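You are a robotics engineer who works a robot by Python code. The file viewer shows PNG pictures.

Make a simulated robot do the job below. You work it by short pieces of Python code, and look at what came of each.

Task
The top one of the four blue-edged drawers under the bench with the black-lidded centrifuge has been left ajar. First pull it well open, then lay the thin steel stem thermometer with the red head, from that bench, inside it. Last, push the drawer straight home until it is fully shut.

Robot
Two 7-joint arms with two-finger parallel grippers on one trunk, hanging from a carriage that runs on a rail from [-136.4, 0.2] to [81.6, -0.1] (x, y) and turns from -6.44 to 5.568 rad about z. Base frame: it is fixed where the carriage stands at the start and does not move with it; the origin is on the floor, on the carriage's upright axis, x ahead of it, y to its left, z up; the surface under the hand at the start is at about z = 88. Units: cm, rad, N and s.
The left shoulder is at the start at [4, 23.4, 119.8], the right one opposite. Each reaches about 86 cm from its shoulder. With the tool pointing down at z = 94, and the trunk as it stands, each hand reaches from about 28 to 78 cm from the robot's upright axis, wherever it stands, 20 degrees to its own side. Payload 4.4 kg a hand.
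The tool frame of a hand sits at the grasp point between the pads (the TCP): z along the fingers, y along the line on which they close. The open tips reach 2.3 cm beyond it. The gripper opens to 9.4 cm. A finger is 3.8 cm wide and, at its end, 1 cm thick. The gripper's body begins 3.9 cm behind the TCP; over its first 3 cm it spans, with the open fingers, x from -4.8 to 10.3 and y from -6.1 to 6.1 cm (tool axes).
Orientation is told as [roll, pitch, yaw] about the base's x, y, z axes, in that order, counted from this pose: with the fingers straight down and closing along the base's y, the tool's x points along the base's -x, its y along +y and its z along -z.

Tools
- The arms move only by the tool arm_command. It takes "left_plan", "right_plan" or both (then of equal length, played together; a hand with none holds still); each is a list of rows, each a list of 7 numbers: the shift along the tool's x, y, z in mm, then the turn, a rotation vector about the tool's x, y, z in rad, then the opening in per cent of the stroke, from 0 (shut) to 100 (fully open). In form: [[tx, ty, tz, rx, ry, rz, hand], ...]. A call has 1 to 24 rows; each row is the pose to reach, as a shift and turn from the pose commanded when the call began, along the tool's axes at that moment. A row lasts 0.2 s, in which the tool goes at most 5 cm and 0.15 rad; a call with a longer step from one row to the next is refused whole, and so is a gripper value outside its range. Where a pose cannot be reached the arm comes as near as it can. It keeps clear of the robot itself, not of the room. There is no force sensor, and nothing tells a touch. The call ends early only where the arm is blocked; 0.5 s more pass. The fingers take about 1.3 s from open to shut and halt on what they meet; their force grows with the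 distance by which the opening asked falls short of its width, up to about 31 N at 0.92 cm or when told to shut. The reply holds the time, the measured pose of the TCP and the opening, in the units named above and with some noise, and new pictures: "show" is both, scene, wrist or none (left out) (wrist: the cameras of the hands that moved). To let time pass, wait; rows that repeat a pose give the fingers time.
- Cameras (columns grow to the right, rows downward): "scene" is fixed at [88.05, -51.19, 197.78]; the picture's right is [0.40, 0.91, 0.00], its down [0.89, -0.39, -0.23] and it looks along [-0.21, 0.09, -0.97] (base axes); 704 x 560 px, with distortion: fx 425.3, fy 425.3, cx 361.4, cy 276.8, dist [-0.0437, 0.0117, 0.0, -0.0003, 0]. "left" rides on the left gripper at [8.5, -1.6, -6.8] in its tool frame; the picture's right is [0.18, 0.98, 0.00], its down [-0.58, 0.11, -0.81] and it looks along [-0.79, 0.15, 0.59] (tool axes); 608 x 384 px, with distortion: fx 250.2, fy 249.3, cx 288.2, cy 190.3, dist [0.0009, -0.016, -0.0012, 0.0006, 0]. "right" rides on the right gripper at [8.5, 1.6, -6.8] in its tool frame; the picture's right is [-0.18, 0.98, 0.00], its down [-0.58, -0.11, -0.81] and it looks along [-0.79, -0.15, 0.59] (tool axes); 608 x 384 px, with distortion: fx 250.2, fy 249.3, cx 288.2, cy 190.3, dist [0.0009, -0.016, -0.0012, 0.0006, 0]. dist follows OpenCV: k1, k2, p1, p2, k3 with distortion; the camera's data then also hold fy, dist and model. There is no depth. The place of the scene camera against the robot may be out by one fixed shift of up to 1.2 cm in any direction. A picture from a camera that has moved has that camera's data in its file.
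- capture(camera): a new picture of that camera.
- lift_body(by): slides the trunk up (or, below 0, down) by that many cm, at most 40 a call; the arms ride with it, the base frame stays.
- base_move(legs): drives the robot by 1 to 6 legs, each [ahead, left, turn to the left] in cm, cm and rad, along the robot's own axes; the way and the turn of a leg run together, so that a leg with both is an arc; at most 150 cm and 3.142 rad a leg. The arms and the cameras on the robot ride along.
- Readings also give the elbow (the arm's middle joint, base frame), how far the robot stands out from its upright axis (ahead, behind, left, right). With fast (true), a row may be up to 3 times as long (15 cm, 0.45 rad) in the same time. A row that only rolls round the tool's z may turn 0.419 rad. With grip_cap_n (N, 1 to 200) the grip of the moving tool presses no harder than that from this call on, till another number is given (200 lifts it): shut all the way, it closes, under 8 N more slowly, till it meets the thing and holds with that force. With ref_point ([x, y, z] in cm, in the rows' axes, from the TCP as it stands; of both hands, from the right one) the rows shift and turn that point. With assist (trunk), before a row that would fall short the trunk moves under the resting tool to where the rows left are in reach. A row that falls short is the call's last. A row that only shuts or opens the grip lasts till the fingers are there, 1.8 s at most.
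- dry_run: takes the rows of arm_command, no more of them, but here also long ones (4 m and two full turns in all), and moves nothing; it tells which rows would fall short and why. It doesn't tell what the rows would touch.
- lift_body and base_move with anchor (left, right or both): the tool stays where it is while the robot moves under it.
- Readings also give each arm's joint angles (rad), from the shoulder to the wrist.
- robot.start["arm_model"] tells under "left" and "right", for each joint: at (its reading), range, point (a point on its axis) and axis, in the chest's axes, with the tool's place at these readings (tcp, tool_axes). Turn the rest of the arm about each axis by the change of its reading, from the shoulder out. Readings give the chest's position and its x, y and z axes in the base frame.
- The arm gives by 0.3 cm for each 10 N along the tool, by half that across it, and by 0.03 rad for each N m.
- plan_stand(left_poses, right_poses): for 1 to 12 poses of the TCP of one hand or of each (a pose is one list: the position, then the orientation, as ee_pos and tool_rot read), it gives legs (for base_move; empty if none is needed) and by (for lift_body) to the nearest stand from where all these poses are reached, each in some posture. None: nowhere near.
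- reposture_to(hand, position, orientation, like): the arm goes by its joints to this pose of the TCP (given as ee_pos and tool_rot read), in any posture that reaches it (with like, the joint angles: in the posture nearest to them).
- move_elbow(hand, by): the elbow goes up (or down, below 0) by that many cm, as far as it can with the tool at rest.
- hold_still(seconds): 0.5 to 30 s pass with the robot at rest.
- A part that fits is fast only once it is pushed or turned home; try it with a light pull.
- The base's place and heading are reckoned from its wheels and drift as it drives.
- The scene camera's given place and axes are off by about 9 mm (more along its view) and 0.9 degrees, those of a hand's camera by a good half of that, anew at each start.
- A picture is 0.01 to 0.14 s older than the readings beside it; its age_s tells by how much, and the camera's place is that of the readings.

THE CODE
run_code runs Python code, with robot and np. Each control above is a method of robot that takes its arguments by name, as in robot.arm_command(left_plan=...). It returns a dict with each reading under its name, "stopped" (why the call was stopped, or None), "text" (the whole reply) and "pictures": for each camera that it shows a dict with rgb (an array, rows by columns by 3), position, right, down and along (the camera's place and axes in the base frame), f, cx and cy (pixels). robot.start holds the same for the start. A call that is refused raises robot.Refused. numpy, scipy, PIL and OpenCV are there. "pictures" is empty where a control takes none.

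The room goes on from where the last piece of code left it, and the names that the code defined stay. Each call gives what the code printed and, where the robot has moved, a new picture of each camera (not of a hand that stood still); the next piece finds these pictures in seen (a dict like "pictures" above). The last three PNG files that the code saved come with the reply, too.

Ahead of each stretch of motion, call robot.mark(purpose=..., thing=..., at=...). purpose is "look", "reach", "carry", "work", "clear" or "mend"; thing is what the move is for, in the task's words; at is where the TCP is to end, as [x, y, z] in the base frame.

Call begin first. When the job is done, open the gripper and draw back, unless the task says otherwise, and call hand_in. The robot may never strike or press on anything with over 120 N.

Request:
begin()

```text
The code runs in /workdir/runs/start0.
time: 0.0
left_ee_pos: [44.59, -4.58, 107.1]
left_tool_rot: [0.0, -0.002, 0.001]
left_finger_gap: 9.38
left_joint angles: [1.274, 0.12, -1.129, 1.765, 1.333, -2.011, 1.525]
left_elbow: [40.44, 25.45, 110.06]
right_ee_pos: [35.14, -43.36, 107.42]
right_tool_rot: [-0.003, -0.001, 0.001]
right_finger_gap: 9.43
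right_joint angles: [0.358, 1.478, -0.18, 2.217, 1.609, -1.766, 0.672]
right_elbow: [8.24, -60.61, 117.16]
trunk travel left (down, up): [-33.5, 43.5]
robot x, y, heading: [0.07, 0.02, -0.002]
stands out: [49.8, 9.4, 31.9, 68.1]
chest position: [-0.01, 0.09, 119.74]
chest axes: [[1.0, 0.0, 0.0], [0.0, 1.0, 0.0], [0.0, 0.0, 1.0]]
at 0 s; pictures: scene, right, left
```

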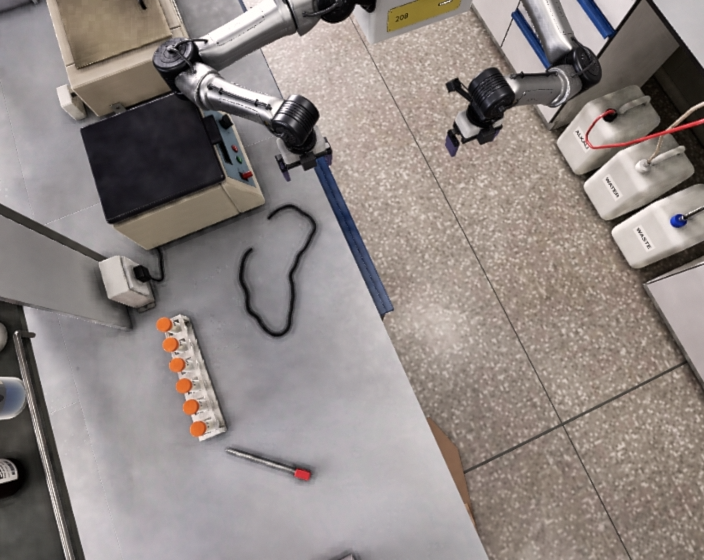

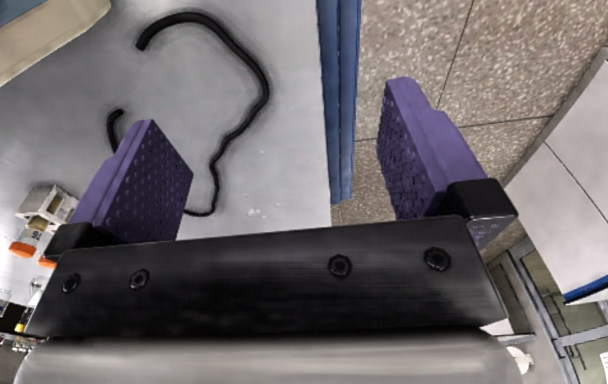

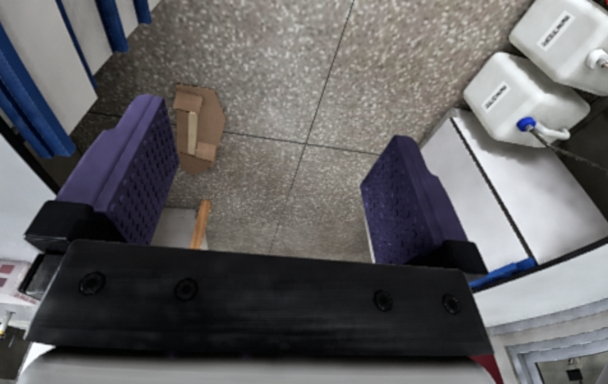

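```python
import numpy as np, cv2, json
from PIL import Image
s=robot.start
for k,v in s.items():
    if k not in('pictures',): print(k, v)
for c,p in s['pictures'].items():
    print(c,{k:(v if k!='rgb' else v.shape) for k,v in p.items()})
def save(p,name,scale=2,box=None):
    im=p['rgb'] if isinstance(p,dict) else p
    if box: im=im[box[1]:box[3],box[0]:box[2]]
    im=cv2.resize(np.asarray(im),None,fx=scale,fy=scale,interpolation=cv2.INTER_CUBIC)
    Image.fromarray(im).save(name)
save(s['pictures']['scene'],'a.png',2)
save(s['pictures']['right'],'b.png',2)
save(s['pictures']['left'],'c.png',2)
```

```text
stopped None
text time: 0.0
left_ee_pos: [44.59, -4.58, 107.1]
left_tool_rot: [0.0, -0.002, 0.001]
left_finger_gap: 9.38
left_joint angles: [1.274, 0.12, -1.129, 1.765, 1.333, -2.011, 1.525]
left_elbow: [40.44, 25.45, 110.06]
right_ee_pos: [35.14, -43.36, 107.42]
right_tool_rot: [-0.003, -0.001, 0.001]
right_finger_gap: 9.43
right_joint angles: [0.358, 1.478, -0.18, 2.217, 1.609, -1.766, 0.672]
right_elbow: [8.24, -60.61, 117.16]
trunk travel left (down, up): [-33.5, 43.5]
robot x, y, heading: [0.07, 0.02, -0.002]
stands out: [49.8, 9.4, 31.9, 68.1]
chest position: [-0.01, 0.09, 119.74]
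chest axes: [[1.0, 0.0, 0.0], [0.0, 1.0, 0.0], [0.0, 0.0, 1.0]]
time 0.0
left_ee_pos [44.59, -4.58, 107.1]
left_tool_rot [0.0, -0.002, 0.001]
left_finger_gap 9.38
left_joint angles [1.274, 0.12, -1.129, 1.765, 1.333, -2.011, 1.525]
left_elbow [40.44, 25.45, 110.06]
right_ee_pos [35.14, -43.36, 107.42]
right_tool_rot [-0.003, -0.001, 0.001]
right_finger_gap 9.43
right_joint angles [0.358, 1.478, -0.18, 2.217, 1.609, -1.766, 0.672]
right_elbow [8.24, -60.61, 117.16]
trunk travel left (down, up) [-33.5, 43.5]
robot x, y, heading [0.07, 0.02, -0.002]
stands out [49.8, 9.4, 31.9, 68.1]
chest position [-0.01, 0.09, 119.74]
chest axes [[1.0, 0.0, 0.0], [0.0, 1.0, 0.0], [0.0, 0.0, 1.0]]
arm_model {'left': {'at': [1.27357, 0.12043, -1.1301, 1.76523, 1.33378, -2.0101, 1.52559], 'range': [[-1.15192, 2.96706], [-0.40143, 2.56563], [-2.56563, 2.56563], [0.03491, 2.51327], [-2.86234, 2.86234], [-2.00713, 2.00713], [-3.00197, 3.00197]], 'point': [[4.0, 16.14, 0.0], [4.0, 23.44, 0.0], [14.66, 24.79, -3.27], [40.26, 25.13, -9.71], [43.74, 15.54, -5.95], [44.65, -4.48, 3.46], [44.65, -4.48, -2.04]], 'axis': [[0.0, -1.0, 0.0], [0.2929, 0.0, 0.9561], [-0.9492, -0.1202, 0.2908], [-0.2159, -0.4235, -0.8798], [-0.0412, 0.9042, -0.4251], [-0.999, -0.0454, 0.0002], [0.0002, -0.0001, 1.0]], 'slides': [False, False, False, False, False, False, False], 'tcp': [44.65, -4.47, -12.74], 'tool_axes': [[-1.0, -0.0002, 0.0002], [-0.0002, 1.0, 0.0001], [-0.0002, 0.0001, -1.0]]}, 'right': {'at': [0.35727, 1.47899, -0.17925, 2.21639, 1.60867, -1.76645, 0.6723], 'range': [[-1.15192, 2.96706], [-0.40143, 2.56563], [-2.56563, 2.56563], [0.03491, 2.51327], [-2.86234, 2.86234], [-2.00713, 2.00713], [-3.00197, 3.00197]], 'point': [[4.0, -16.14, 0.0], [4.0, -23.43, 0.0], [4.36, -34.62, -0.96], [8.28, -60.68, -2.66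], [18.19, -56.76, -0.52], [35.16, -43.21, 3.77], [35.16, -43.21, -1.73]], 'axis': [[0.0, -1.0, 0.0], [-0.9369, 0.0, -0.3497], [0.0321, -0.9958, -0.0859], [-0.1756, -0.0902, 0.9803], [0.7666, 0.6122, 0.1937], [0.6238, -0.7816, 0.0011], [0.0002, -0.0013, -1.0]], 'slides': [False, False, False, False, False, False, False], 'tcp': [35.17, -43.23, -12.43], 'tool_axes': [[-1.0, -0.0013, -0.0002], [-0.0013, 1.0, -0.0013], [0.0002, -0.0013, -1.0]]}}
scene {'position': array([ 88.05, -51.19, 197.78]), 'right': array([0.4049, 0.9144, 0.    ]), 'down': array([ 0.8897, -0.394 , -0.2307]), 'along': array([-0.2109,  0.0934, -0.973 ]), 'f': 425.3, 'cx': 361.4, 'cy': 276.8, 'fy': 425.3, 'dist': array([-0.0437,  0.0117,  0.    , -0.0003,  0.    ]), 'model': 'radial', 'age_s': 0.02, 'rgb': (560, 704, 3)}
right {'position': array([ 26.45, -41.81, 114.2 ]), 'right': array([ 1.829e-01,  9.832e-01, -3.000e-04]), 'down': array([ 0.581 , -0.1079,  0.8067]), 'along': array([ 0.7931, -0.1478, -0.5909]), 'f': 250.2, 'cx': 288.2, 'cy': 190.3, 'fy': 249.3, 'dist': array([ 0.0009, -0.016 , -0.0012,  0.0006,  0.    ]), 'model': 'radial', 'age_s': 0.053, 'rgb': (384, 608, 3)}
left {'position': array([ 36.11,  -6.1 , 113.91]), 'right': array([-1.836e-01,  9.830e-01, -2.000e-04]), 'down': array([0.5818, 0.1089, 0.806 ]), 'along': array([ 0.7923,  0.1477, -0.5919]), 'f': 250.2, 'cx': 288.2, 'cy': 190.3, 'fy': 249.3, 'dist': array([ 0.0009, -0.016 , -0.0012,  0.0006,  0.    ]), 'model': 'radial', 'age_s': 0.036, 'rgb': (384, 608, 3)}
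at 0 s; pictures: a.png, b.png, c.png
```

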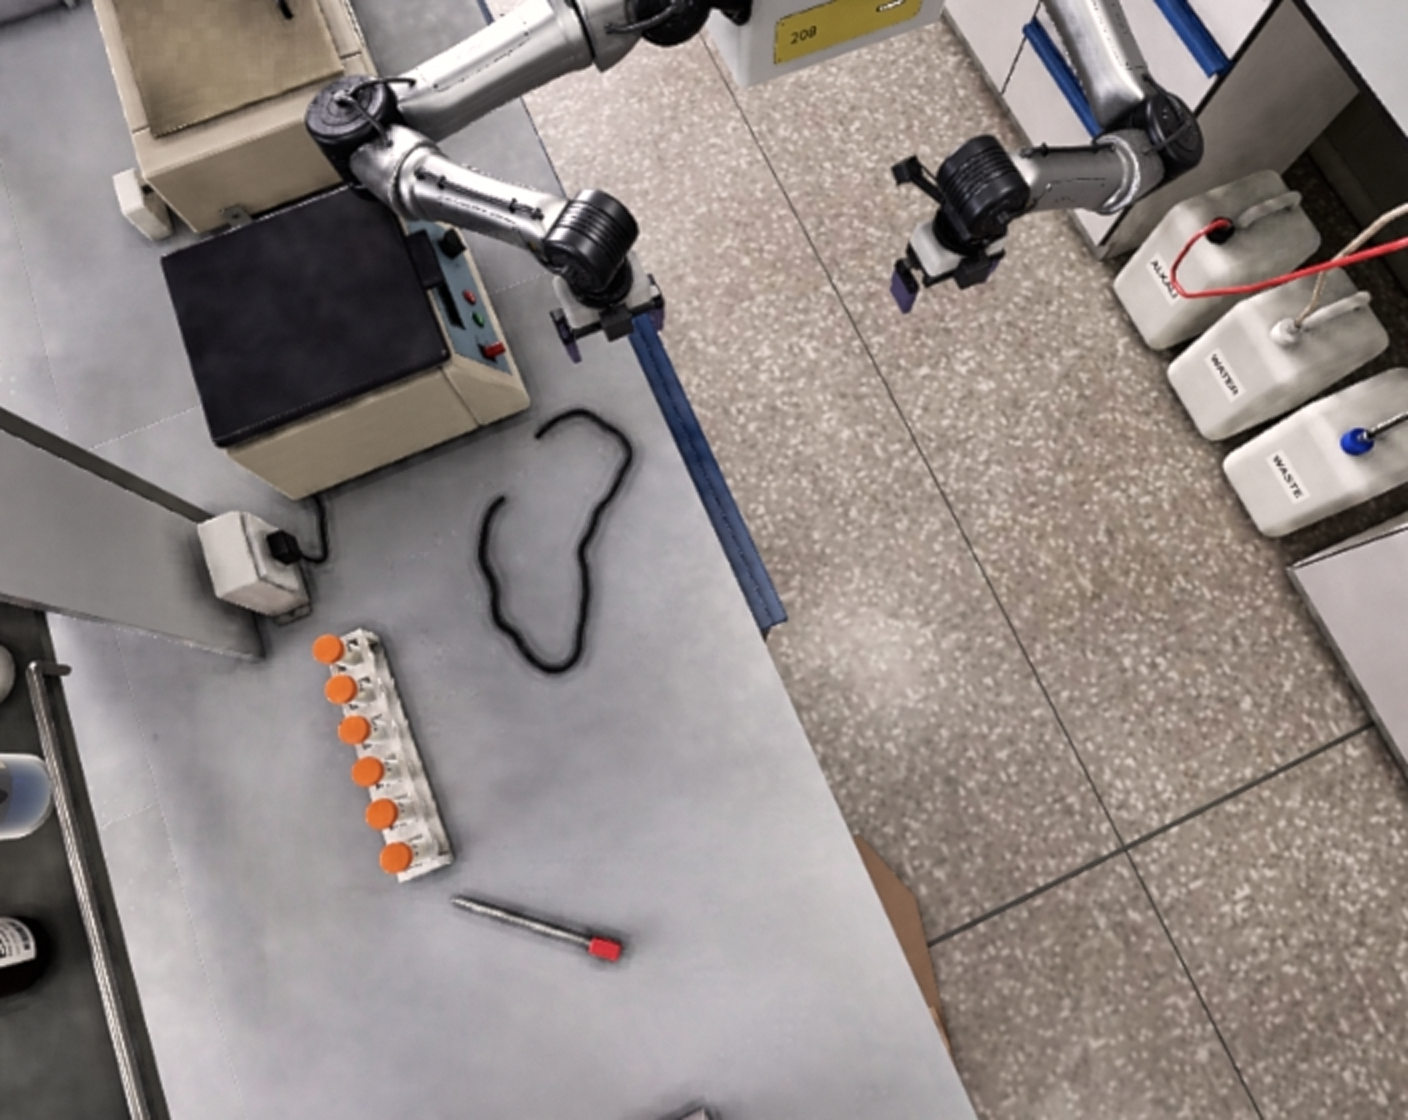

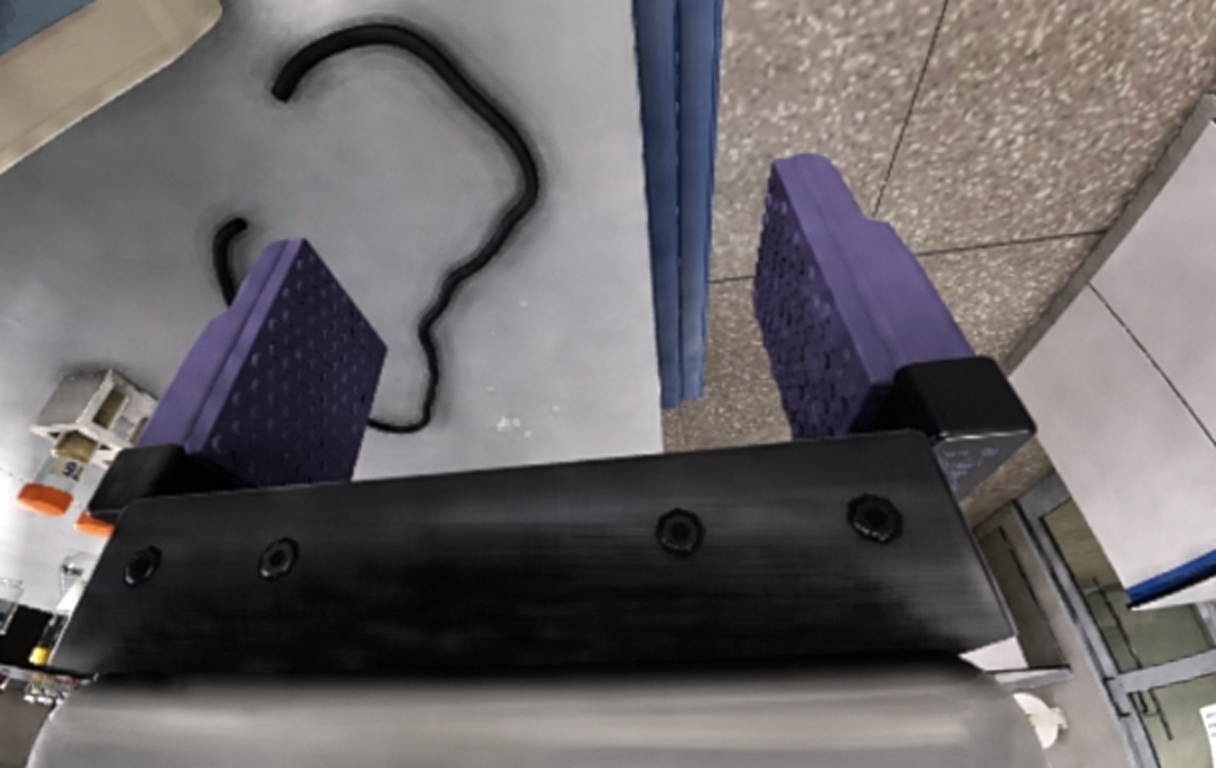

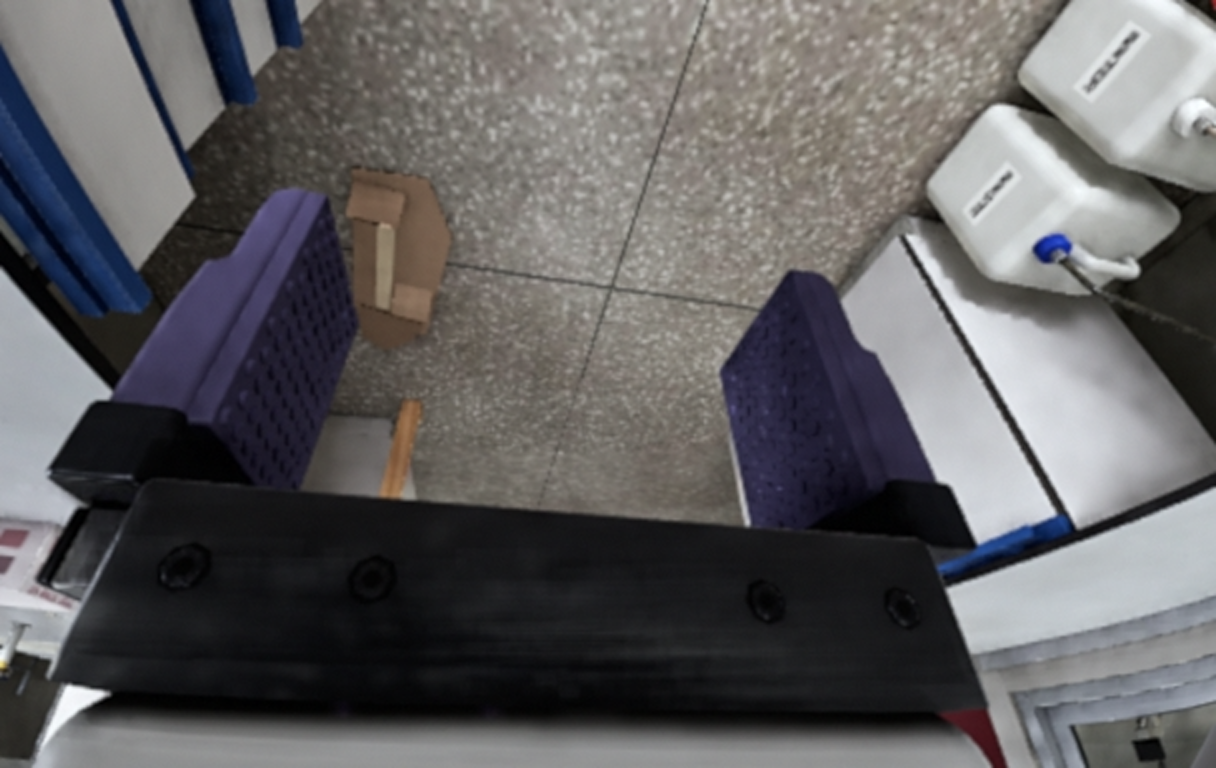

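```python
from scipy.spatial.transform import Rotation as Rot
def ray(p,u,v):
    K=np.array([[p['f'],0,p['cx']],[0,p['fy'],p['cy']],[0,0,1.]])
    n=cv2.undistortPointsIter(np.array([[[u,v]]],float),K,np.asarray(p['dist'],float),None,None,(3,100,1e-9))[0,0]
    d=n[0]*p['right']+n[1]*p['down']+p['along']
    return np.asarray(p['position'],float),d/np.linalg.norm(d)
def hit(p,u,v,val,ax=2):
    o,d=ray(p,u,v); return o+d*(val-o[ax])/d[ax]
def proj(p,X):
    X=np.atleast_2d(np.asarray(X,float))-p['position']
    c=np.stack([X@p['right'],X@p['down'],X@p['along']],1)
    K=np.array([[p['f'],0,p['cx']],[0,p['fy'],p['cy']],[0,0,1.]])
    return cv2.projectPoints(c,np.zeros(3),np.zeros(3),K,np.asarray(p['dist'],float))[0][:,0]
def tri(obs):
    A=np.zeros((3,3));b=np.zeros(3);R=[]
    for p,u,v in obs:
        o,d=ray(p,u,v);M=np.eye(3)-np.outer(d,d);A+=M;b+=M@o;R.append((o,M))
    X=np.linalg.solve(A,b)
    return X,[round(float(np.linalg.norm(M@(X-o))),2) for o,M in R]
np.set_printoptions(precision=2,suppress=True,linewidth=160)
P0=s['pictures'];S0,R0,L0=P0['scene'],P0['right'],P0['left']
for n,(u,v) in dict(edge1=(262,49),edge2=(383,320),edge3=(487,558),tip=(227,451),head=(302.5,474),cable1=(269,218),cable2=(252,249),cfcorner=(264,203),cf2=(147,249)).items():
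    print(n,hit(S0,u,v,88))
for n,(u,v) in dict(edge1=(316,0),edge2=(331,224),cable1=(140,48),cable2=(121,111)).items():
    print(n,hit(R0,u,v,88))
print(tri([(S0,269,218),(R0,140,48)]),tri([(S0,252,249),(R0,121,111)]))
save(S0,'a.png',6,(290,120,420,340))
save(R0,'b.png',5,(290,0,400,230))
save(L0,'c.png',5,(0,0,200,210))
```

```text
edge1 [-14.26 -39.43  88.  ]
edge2 [ 77.04 -40.19  88.  ]
edge3 [137.83 -41.14  88.  ]
tip [ 90.95 -88.36  88.  ]
head [103.19 -73.42  88.  ]
cable1 [ 38.77 -57.16  88.  ]
cable2 [ 45.22 -64.56  88.  ]
cfcorner [ 34.05 -56.85  88.  ]
cf2 [ 33.5  -90.88  88.  ]
edge1 [ 34.45 -40.86  88.  ]
edge2 [ 75.55 -41.5   88.  ]
cable1 [ 35.17 -58.53  88.  ]
cable2 [ 41.44 -65.72  88.  ]
(array([ 36.66, -58.49,  85.74]), [1.55, 1.55]) (array([ 43.28, -66.01,  85.92]), [1.56, 1.56])
at 0 s; pictures: a.png, b.png, c.png
```

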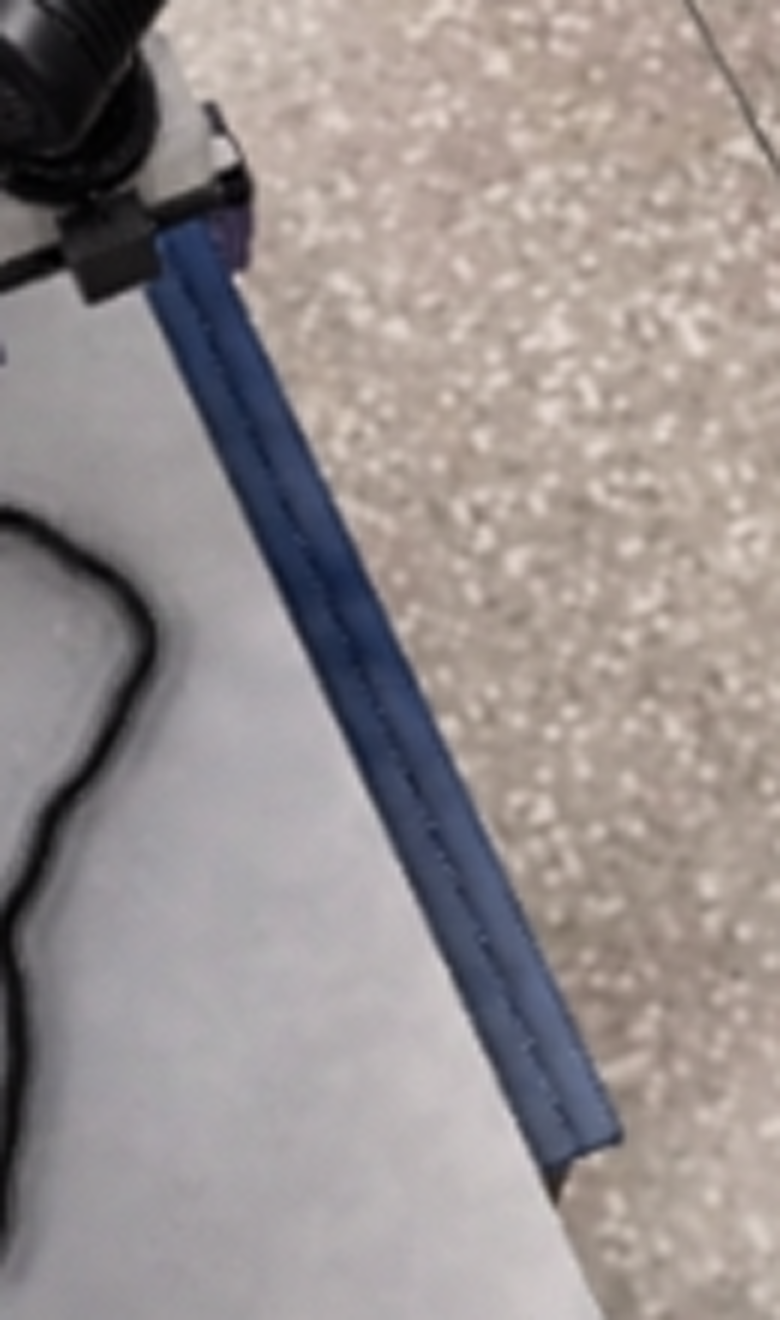

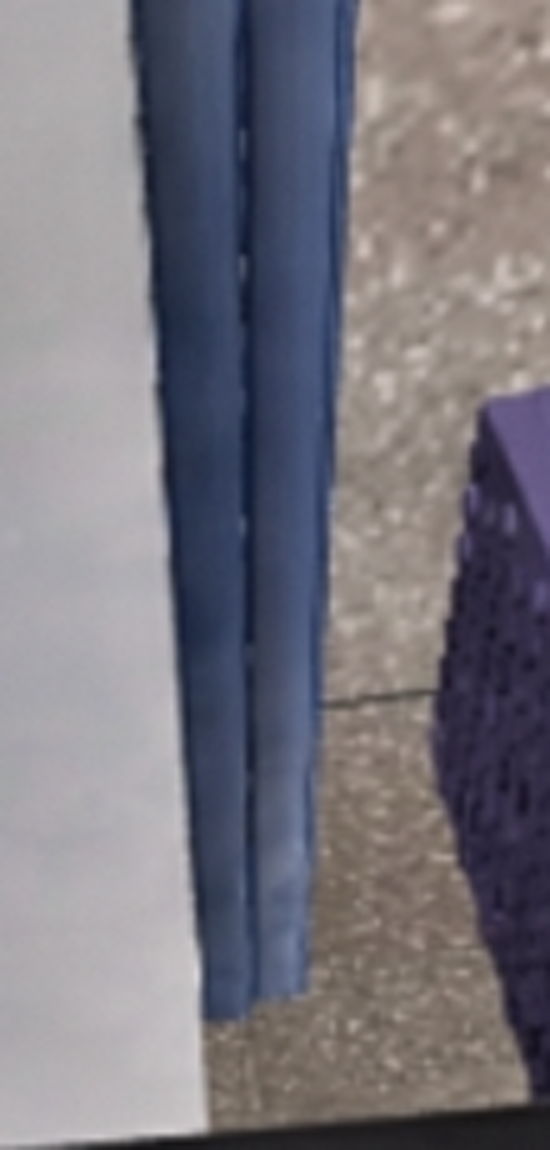

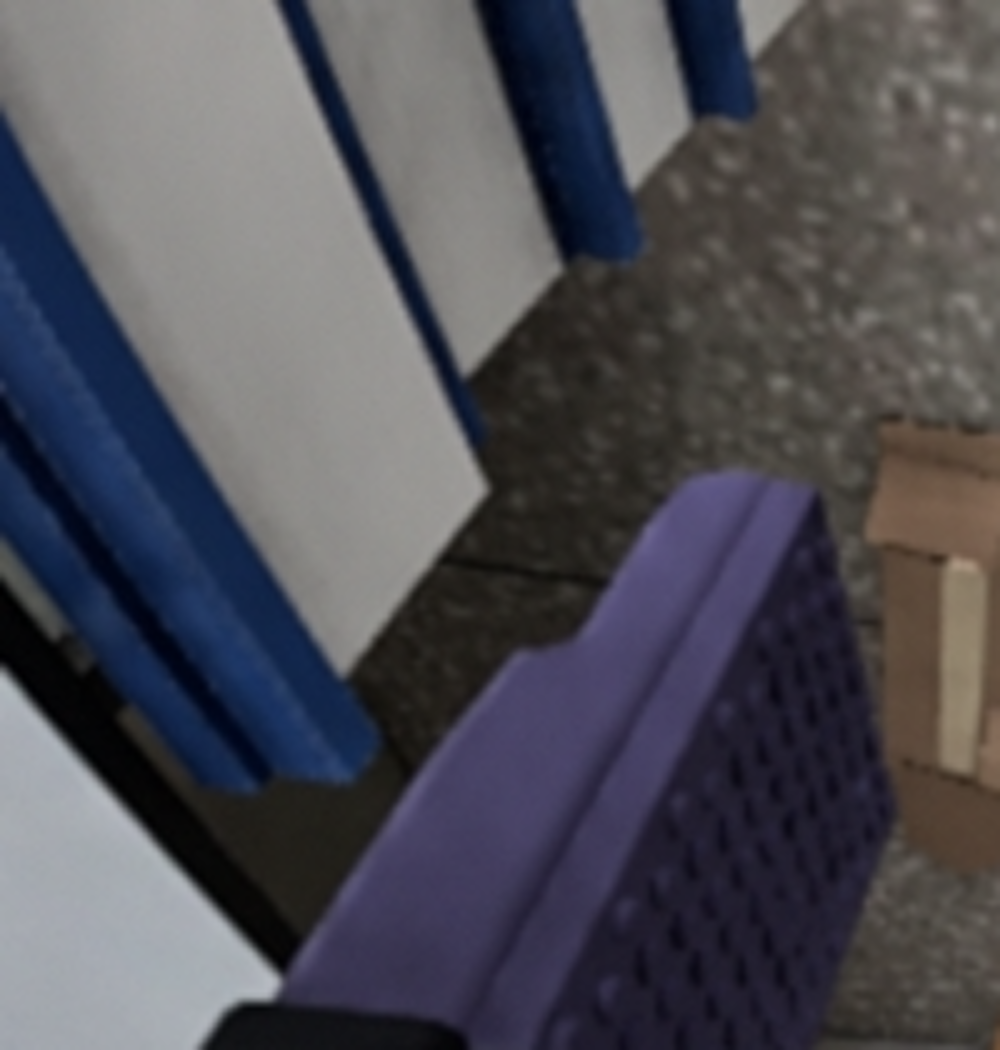

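```python
print('outer top',tri([(R0,351,198.5),(L0,70.4,156.6)]),tri([(R0,351,198.5),(L0,70.4,156.6),(S0,393.7,309.7)]))
print('front top',tri([(R0,339,204),(L0,51,158.4)]))
X,_=tri([(R0,351,198.5),(L0,70.4,156.6)])
for n,(u,v) in dict(outer_top=(70.4,156.6),outer_bot=(76.5,148.5),railin=(55,155.5),fronttop=(51,158.4),backtop=(40,157),frontjoin=(69,136),frontbot=(98,98),r2=(97,87),r3top=(124,52),r3bot=(128.5,48),r3in=(113,52),r4=(149,24),r4in=(138,24),f3=(127,38),f2=(93,76)).items():
    print(n,hit(L0,u,v,X[0],0))
for u,v in [(0,134),(56,195),(0,115),(59,194)]:
    print(hit(L0,u,v,88), hit(L0,u,v,-41,1))
for u,v in [(316,0),(338,0),(340,0),(357,0),(361.5,0),(330.5,204),(339,204),(351,198.5)]:
    print(hit(R0,u,v,X[2]))
print('floor cross',tri([(L0,306,143.5),(S0,562.5,424)]),hit(L0,306,143.5,0),hit(S0,562.5,424,0))
print(proj(S0,[s['left_ee_pos'],s['right_ee_pos']]))
save(S0,'a.png',8,(430,60,510,170))
save(S0,'b.png',8,(260,110,350,200))
save(S0,'c.png',8,(210,430,330,500))
```

```text
outer top (array([ 72.61, -36.74,  84.24]), [0.34, 0.34]) (array([ 74.39, -36.7 ,  83.27]), [0.53, 1.18, 1.14])
front top (array([ 72.66, -39.39,  85.18]), [0.24, 0.24])
outer_top [ 72.61 -36.63  84.67]
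outer_bot [ 72.61 -36.56  82.73]
railin [ 72.61 -38.99  84.82]
fronttop [ 72.61 -39.25  85.53]
backtop [ 72.61 -40.99  85.5 ]
frontjoin [ 72.61 -39.06  80.02]
frontbot [ 72.61 -39.03  68.48]
r2 [ 72.61 -40.73  64.92]
r3top [ 72.61 -41.02  49.37]
r3bot [ 72.61 -40.77  47.13]
r3in [ 72.61 -43.3   50.18]
r4 [ 72.61 -40.59  31.99]
r4in [ 72.61 -43.24  33.19]
f3 [ 72.61 -42.93  42.21]
f2 [ 72.61 -43.13  61.24]
[ 65.27 -41.08  88.  ] [ 65.21 -41.    88.06]
[ 80.09 -40.99  88.  ] [ 80.1  -41.    87.99]
[ 61.65 -38.77  88.  ] [ 63.39 -41.    86.23]
[ 79.63 -40.25  88.  ] [ 80.59 -41.    87.43]
[ 35.6  -40.72  84.24]
[ 35.99 -38.57  84.24]
[ 36.03 -38.37  84.24]
[ 36.33 -36.71  84.24]
[ 36.41 -36.26  84.24]
[ 73.36 -41.13  84.24]
[ 73.7  -39.3   84.24]
[ 72.   -36.75  84.24]
floor cross (array([145.85,  25.95,  -7.93]), [0.27, 0.27]) [138.83  24.12   0.  ] [143.55  22.7    0.  ]
[[465.14 127.05]
 [300.88 152.45]]
at 0 s; pictures: a.png, b.png, c.png
```

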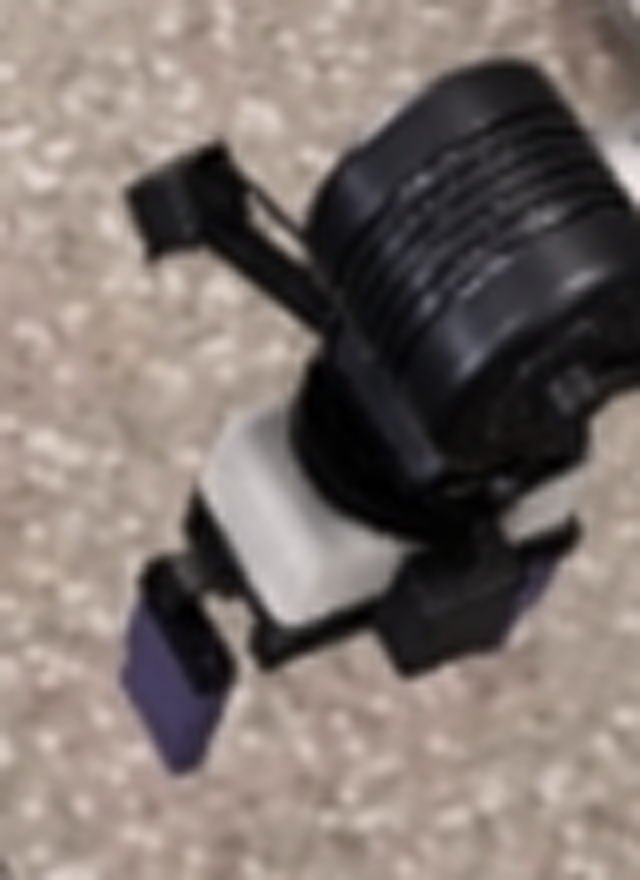

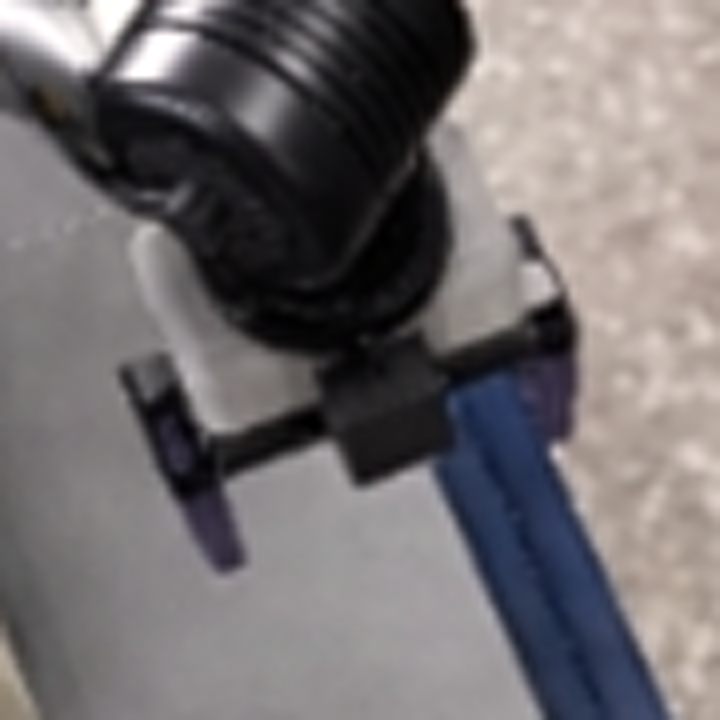

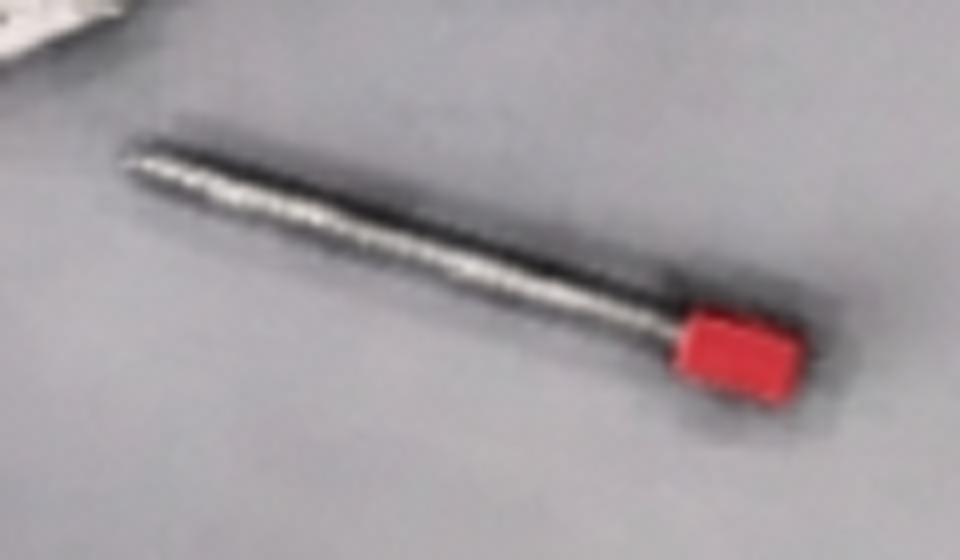

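```python
def vert(p,base_uv,top_uv,z0=88):
    B=hit(p,*base_uv,z0);o,d=ray(p,*top_uv)
    t=((B-o)[:2]@d[:2])/(d[:2]@d[:2]);return B,o+t*d
print('centrifuge',vert(S0,(147,249),(108,222)))
for uv in [(108,222),(81,128),(224,179),(190,92)]: print(hit(S0,*uv,107))
print('bath',vert(S0,(98,118),(72,90)))
print('rack',vert(S0,(203,440),(198,429)))
print('post',hit(S0,131,329,88),hit(S0,100,263,100), 'box',hit(S0,150,305,88))
for x in (6,9.4,12):
    print('trunk',hit(S0,372,43,x,0),hit(S0,470,10,x,0))
print('finger',proj(S0,[[37,-48.6,105.1],[37,-38.2,105.1],[46.5,-9.8,104.8]]))
print('rail seen from',hit(S0,319,158,84.5),hit(S0,393.7,309.7,84.5),hit(S0,283,95,88))
Rb=np.diag([-1.,1,-1])
def RM(rpy): return Rot.from_euler('xyz',rpy).as_matrix()@Rb
def RPY(R): return Rot.from_matrix(R@Rb.T).as_euler('xyz')
print(robot.plan_stand(left_poses=[[50,-36.6,83.6,-np.pi/2,0,0],[50,-8,83.6,-np.pi/2,0,0],[50,-41,80,-np.pi/2,0,0]]))
print(robot.plan_stand(right_poses=[[97,-79,89.5,0,0,-0.68],[97,-79,105,0,0,-0.68]]))
print(robot.plan_stand(right_poses=[[97,-79,89.5,0,0,0.89],[97,-79,105,0,0,0.89]]))
print(robot.plan_stand(right_poses=[[97,-79,89.5,0,0,0.89-np.pi],[97,-79,105,0,0,0.89-np.pi]]))
save(S0,'a.png',4,(0,0,260,200))
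save(S0,'b.png',4,(230,0,500,140))
```

```text
centrifuge (array([ 33.5 , -90.88,  88.  ]), array([ 33.12, -90.35, 107.25]))
[ 32.97 -90.46 107.  ]
[  6.35 -90.07 107.  ]
[ 33.91 -62.32 107.  ]
[  7.99 -62.3  107.  ]
bath (array([-11.88, -92.64,  88.  ]), array([-12.03, -92.26, 100.43]))
rack (array([ 86.19, -92.93,  88.  ]), array([ 83.32, -92.6 ,  89.58]))
post [  52.72 -101.28   88.  ] [ 38.14 -98.19 100.  ] box [ 48.67 -94.74  88.  ]
trunk [  6.   -11.59  98.2 ] [ 6.   19.79 97.29]
trunk [  9.4  -13.23 102.33] [  9.4   16.85 101.45]
trunk [ 12.   -14.48 105.48] [ 12.    14.6  104.64]
finger [[284.76 171.89]
 [324.92 155.87]
 [447.6  146.29]]
rail seen from [ 25.59 -37.17  84.5 ] [ 75.33 -36.05  84.5 ] [  3.85 -39.46  88.  ]
{'stopped': None, 'text': 'legs: [[15.14, -0.02, 0.0], [0.0, 0.0, -0.262]]\nby: -20.0', 'legs': [[15.14, -0.02, 0.0], [0.0, 0.0, -0.262]], 'by': -20.0, 'pictures': {}}
{'stopped': None, 'text': 'legs: [[81.32, -0.12, 0.0]]\nby: 0.0', 'legs': [[81.32, -0.12, 0.0]], 'by': 0.0, 'pictures': {}}
{'stopped': None, 'text': 'legs: [[81.32, -0.12, 0.0]]\nby: 0.0', 'legs': [[81.32, -0.12, 0.0]], 'by': 0.0, 'pictures': {}}
{'stopped': None, 'text': 'legs: [[81.32, -0.12, 0.0]]\nby: 0.0', 'legs': [[81.32, -0.12, 0.0]], 'by': 0.0, 'pictures': {}}
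at 0 s; pictures: scene, a.png, b.png
```

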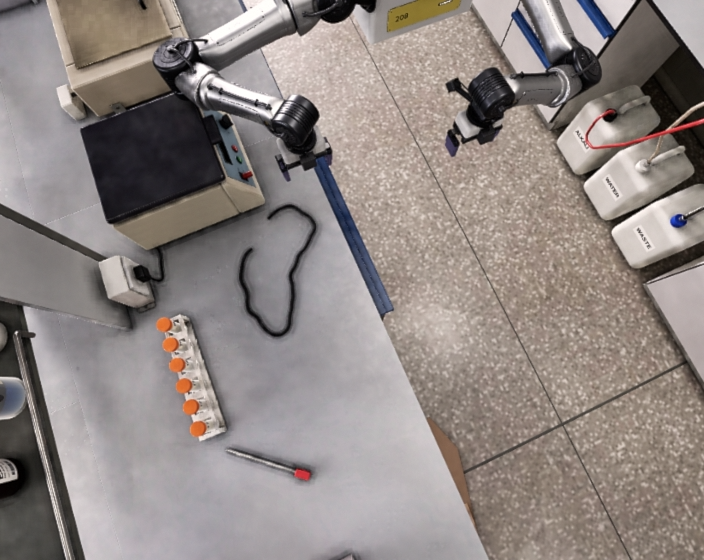

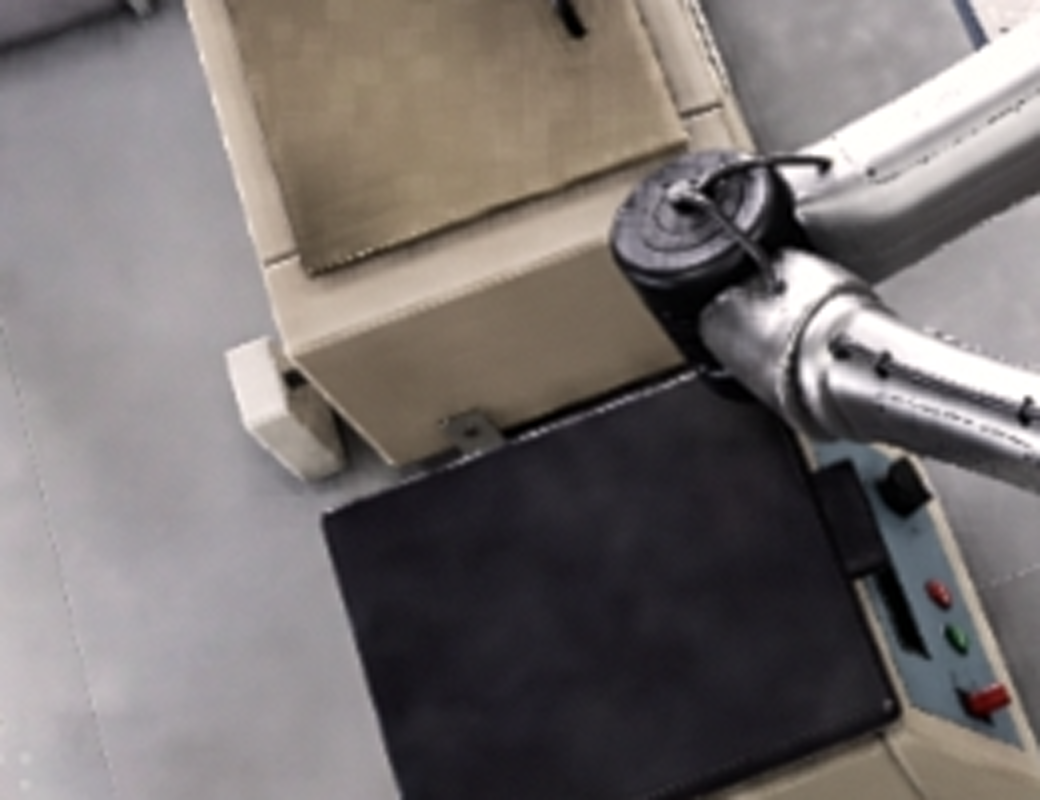

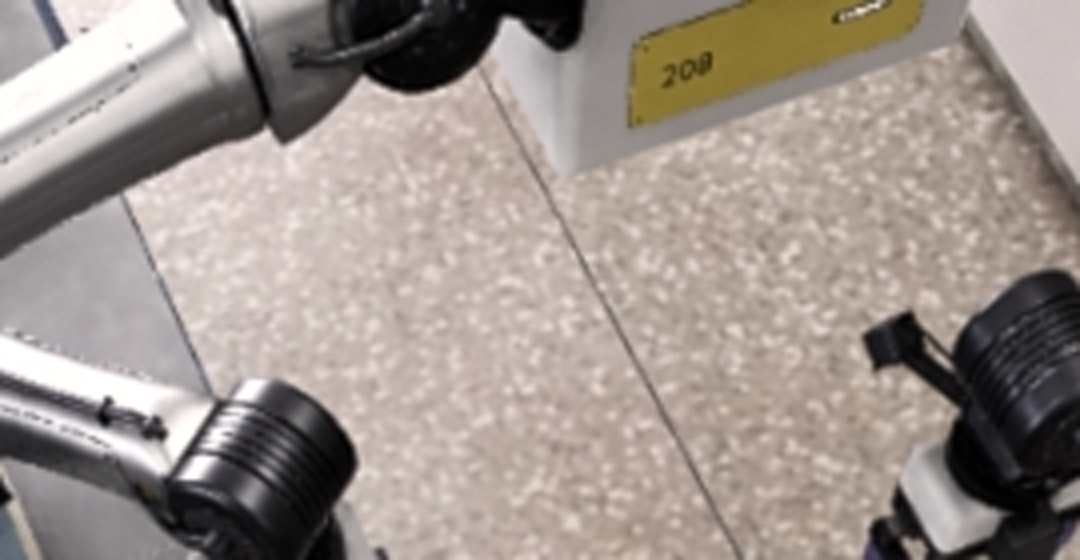

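```python
AM=s['arm_model']
def fk(hand,q,chest):
    m=AM[hand];R=np.eye(3);t=np.zeros(3);pts=[]
    for a0,p,ax,qi in zip(m['at'],m['point'],m['axis'],q):
        p=np.array(p);ax=np.array(ax)/np.linalg.norm(ax)
        pts.append(R@p+t+chest)
        Ri=Rot.from_rotvec(ax*(qi-a0)).as_matrix()
        t=R@(p-Ri@p)+t;R=R@Ri
    return R@np.array(m['tcp'])+t+chest,R@np.array(m['tool_axes']).T,np.array(pts)
cmd={}
def sync(r,hands=('left','right')):
    for h in hands: cmd[h]=(np.array(r[h+'_ee_pos'],float),RM(r[h+'_tool_rot']))
def rows_from(h,poses):
    p0,R0_=cmd[h];out=[]
    for p,R,g in poses:
        out.append([*(10*R0_.T@(np.asarray(p)-p0)),*Rot.from_matrix(R0_.T@R).as_rotvec(),float(g)])
    return [[float(x) for x in r] for r in out]
def ease(n,a=0.3):
    t=np.linspace(0,1,2001);v=np.minimum(1,np.minimum(t,1-t)/a)+0.12;c=np.cumsum(v);c=(c-c[0])/(c[-1]-c[0])
    return np.interp(np.arange(1,n+1)/n,t,c)
def path(h,pts,R1,g0,g1,n,rs=(0,1),gs=(0,1),a=0.3):
    # Bezier through control points pts, from the commanded pose
    p0,Ra=cmd[h];C=np.array([p0]+[np.asarray(p,float) for p in pts]);T=np.linspace(0,1,400)
    from scipy.special import comb
    k=len(C)-1;B=sum(comb(k,i)*((1-T)**(k-i)*T**i)[:,None]*C[i] for i in range(k+1))
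    L=np.r_[0,np.cumsum(np.linalg.norm(np.diff(B,axis=0),axis=1))];L=L/L[-1] if L[-1]>1e-6 else T
    if R1 is None:R1=Ra
    rv=Rot.from_matrix(Ra.T@R1).as_rotvec();out=[]
    for e in ease(n,a):
        p=np.array([np.interp(e,L,B[:,i]) for i in range(3)])
        fr=np.clip((e-rs[0])/(rs[1]-rs[0]),0,1);fg=np.clip((e-gs[0])/(gs[1]-gs[0]),0,1)
        out.append((p,Ra@Rot.from_rotvec(rv*fr).as_matrix(),g0+(g1-g0)*fg))
    return out
def go(show='both',**kw):
    plans={h:kw.pop(h) for h in ('left','right') if h in kw}
    r=robot.arm_command(**{h+'_plan':rows_from(h,v) for h,v in plans.items()},show=show,**kw)
    for h,v in plans.items(): cmd[h]=(np.array(v[-1][0],float),v[-1][1])
    print(r['text']);return r
def dry(**kw):
    r=robot.dry_run(**{h+'_plan':rows_from(h,v) for h,v in kw.items()});print(r['text'])
robot.mark(purpose='reach',thing='top drawer handle',at=[46,-36.6,83.7])
r=robot.base_move(legs=[[18,0,0]]);print(r['text']);sync(r)
RH=RM([-np.pi/2,0,0])
dry(left=path('left',[[50,-14,88],[46,-27,83.7]],RH,100,60,16))
save(r['pictures']['scene'],'a.png',4,(230,40,430,340))
```

```text
time: 2.0
left_ee_pos: [62.56, -4.39, 107.05]
left_tool_rot: [0.0, -0.002, 0.002]
left_finger_gap: 9.38
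left_joint angles: [1.274, 0.12, -1.129, 1.765, 1.333, -2.011, 1.525]
left_elbow: [58.54, 25.28, 110.23]
right_ee_pos: [53.17, -43.24, 107.43]
right_tool_rot: [-0.003, -0.001, 0.003]
right_finger_gap: 9.43
right_joint angles: [0.358, 1.478, -0.18, 2.217, 1.609, -1.766, 0.672]
right_elbow: [26.21, -60.43, 117.37]
trunk travel left (down, up): [-33.5, 43.5]
robot x, y, heading: [18.02, -0.23, 0.002]
stands out: [49.8, 9.4, 31.9, 68.1]
chest position: [17.9, 0.0, 119.77]
chest axes: [[1.0, 0.0017, -0.0003], [-0.0017, 1.0, 0.0], [0.0003, 0.0, 1.0]]
every row is in reach
at 2 s; pictures: scene, right, left, a.png
```

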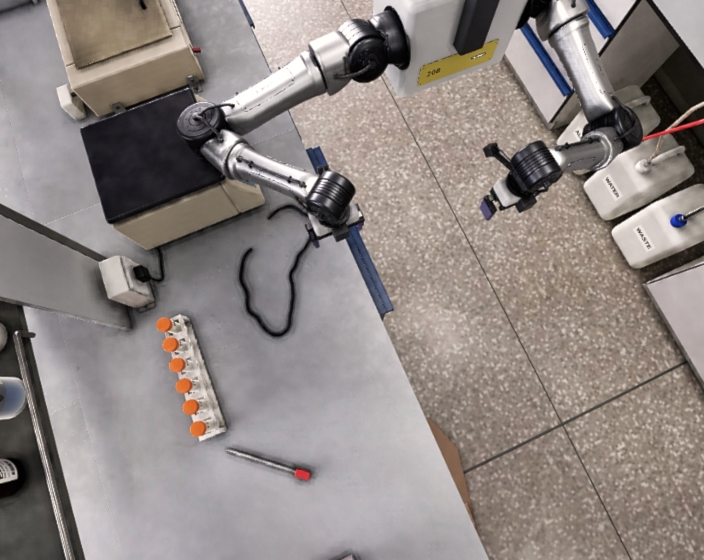

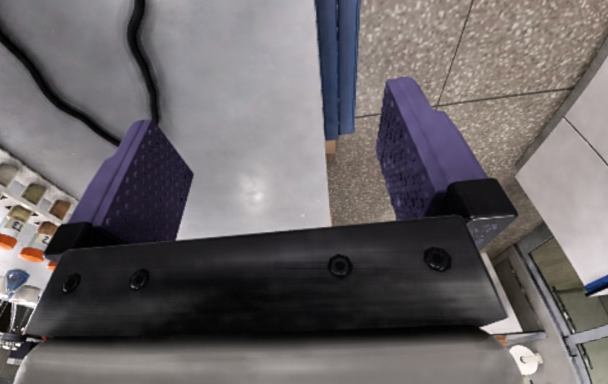

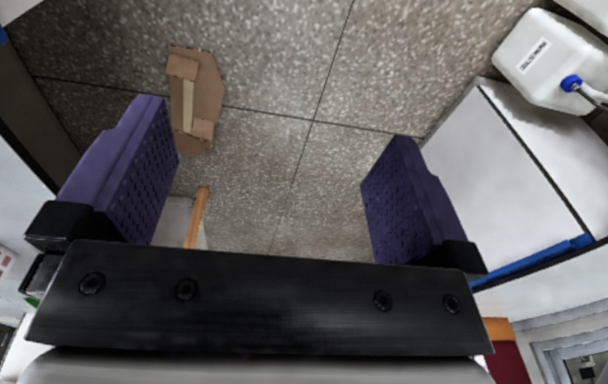

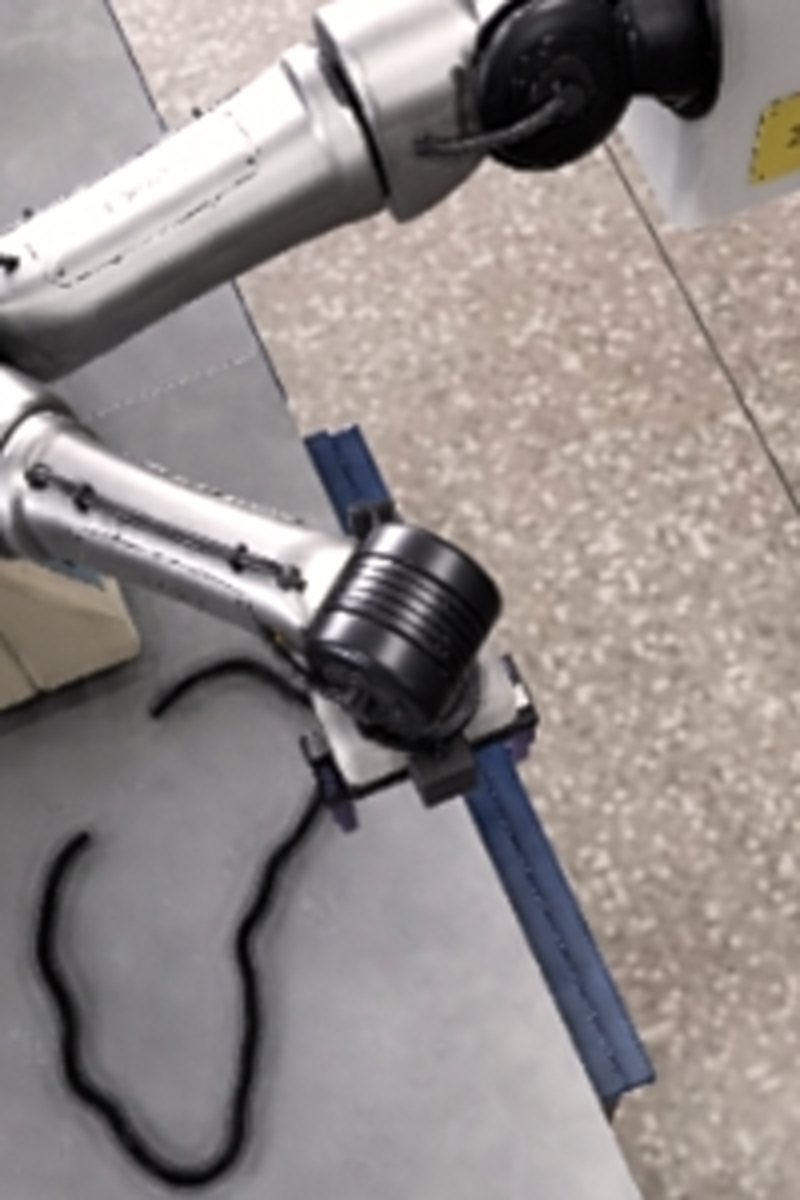

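```python
S1,R1,L1=seen['scene'],seen['right'],seen['left']
print(hit(S1,319.3,146.5,84.5),hit(S1,393.7,309.7,84.5))
print(tri([(R0,351,198.5),(R1,354,132)]),tri([(R0,339,204),(R1,337.5,139)]))
print(tri([(R0,351,198.5),(R1,354,132),(L0,70.4,156.6)]),tri([(R0,339,204),(R1,337.5,139),(L0,51,158.4)]))
save(R1,'a.png',6,(300,0,400,170))
```

```text
[ 22.13 -35.65  84.5 ] [ 75.33 -36.05  84.5 ]
(array([ 70.57, -36.75,  85.21]), [0.16, 0.16]) (array([ 70.55, -39.3 ,  86.26]), [0.17, 0.17])
(array([ 71.96, -36.54,  84.42]), [0.26, 0.5, 0.61]) (array([ 72.05, -39.16,  85.34]), [0.23, 0.48, 0.5])
at 2 s; pictures: a.png
```

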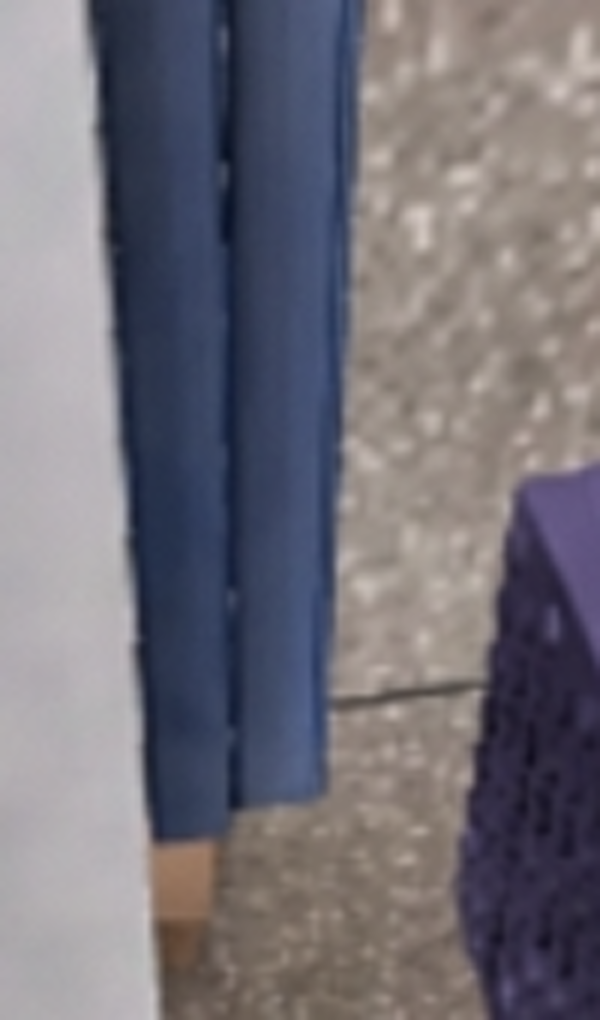

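```python
robot.mark(purpose='reach',thing='top drawer handle',at=[45.7,-36.4,83.7])
r=go(left=path('left',[[48,-12,86],[45.7,-28.5,83.7]],RH,100,62,17,rs=(0,0.92)))
save(r['pictures']['left'],'a.png',2)
```

```text
time: 6.1
left_ee_pos: [45.57, -28.58, 83.71]
left_tool_rot: [-1.568, 0.003, 0.003]
left_finger_gap: 5.8
left_joint angles: [0.728, -0.028, -1.752, 1.478, 1.241, 0.192, 1.073]
left_elbow: [46.29, 19.45, 91.41]
right_ee_pos: [53.23, -43.2, 107.35]
right_tool_rot: [-0.003, -0.001, 0.003]
right_finger_gap: 9.43
right_joint angles: [0.358, 1.478, -0.18, 2.217, 1.609, -1.768, 0.672]
right_elbow: [26.58, -60.61, 117.27]
left joints allow a turn about the tool's z of: [6.283, -2.094]
trunk travel left (down, up): [-33.5, 43.5]
robot x, y, heading: [18.06, -0.23, 0.002]
stands out: [40.6, 9.4, 29.3, 68.1]
chest position: [18.02, -0.04, 119.63]
chest axes: [[1.0, 0.0017, 0.0], [-0.0017, 1.0, -0.0001], [0.0, 0.0001, 1.0]]
at 6 s; pictures: scene, left, a.png
```

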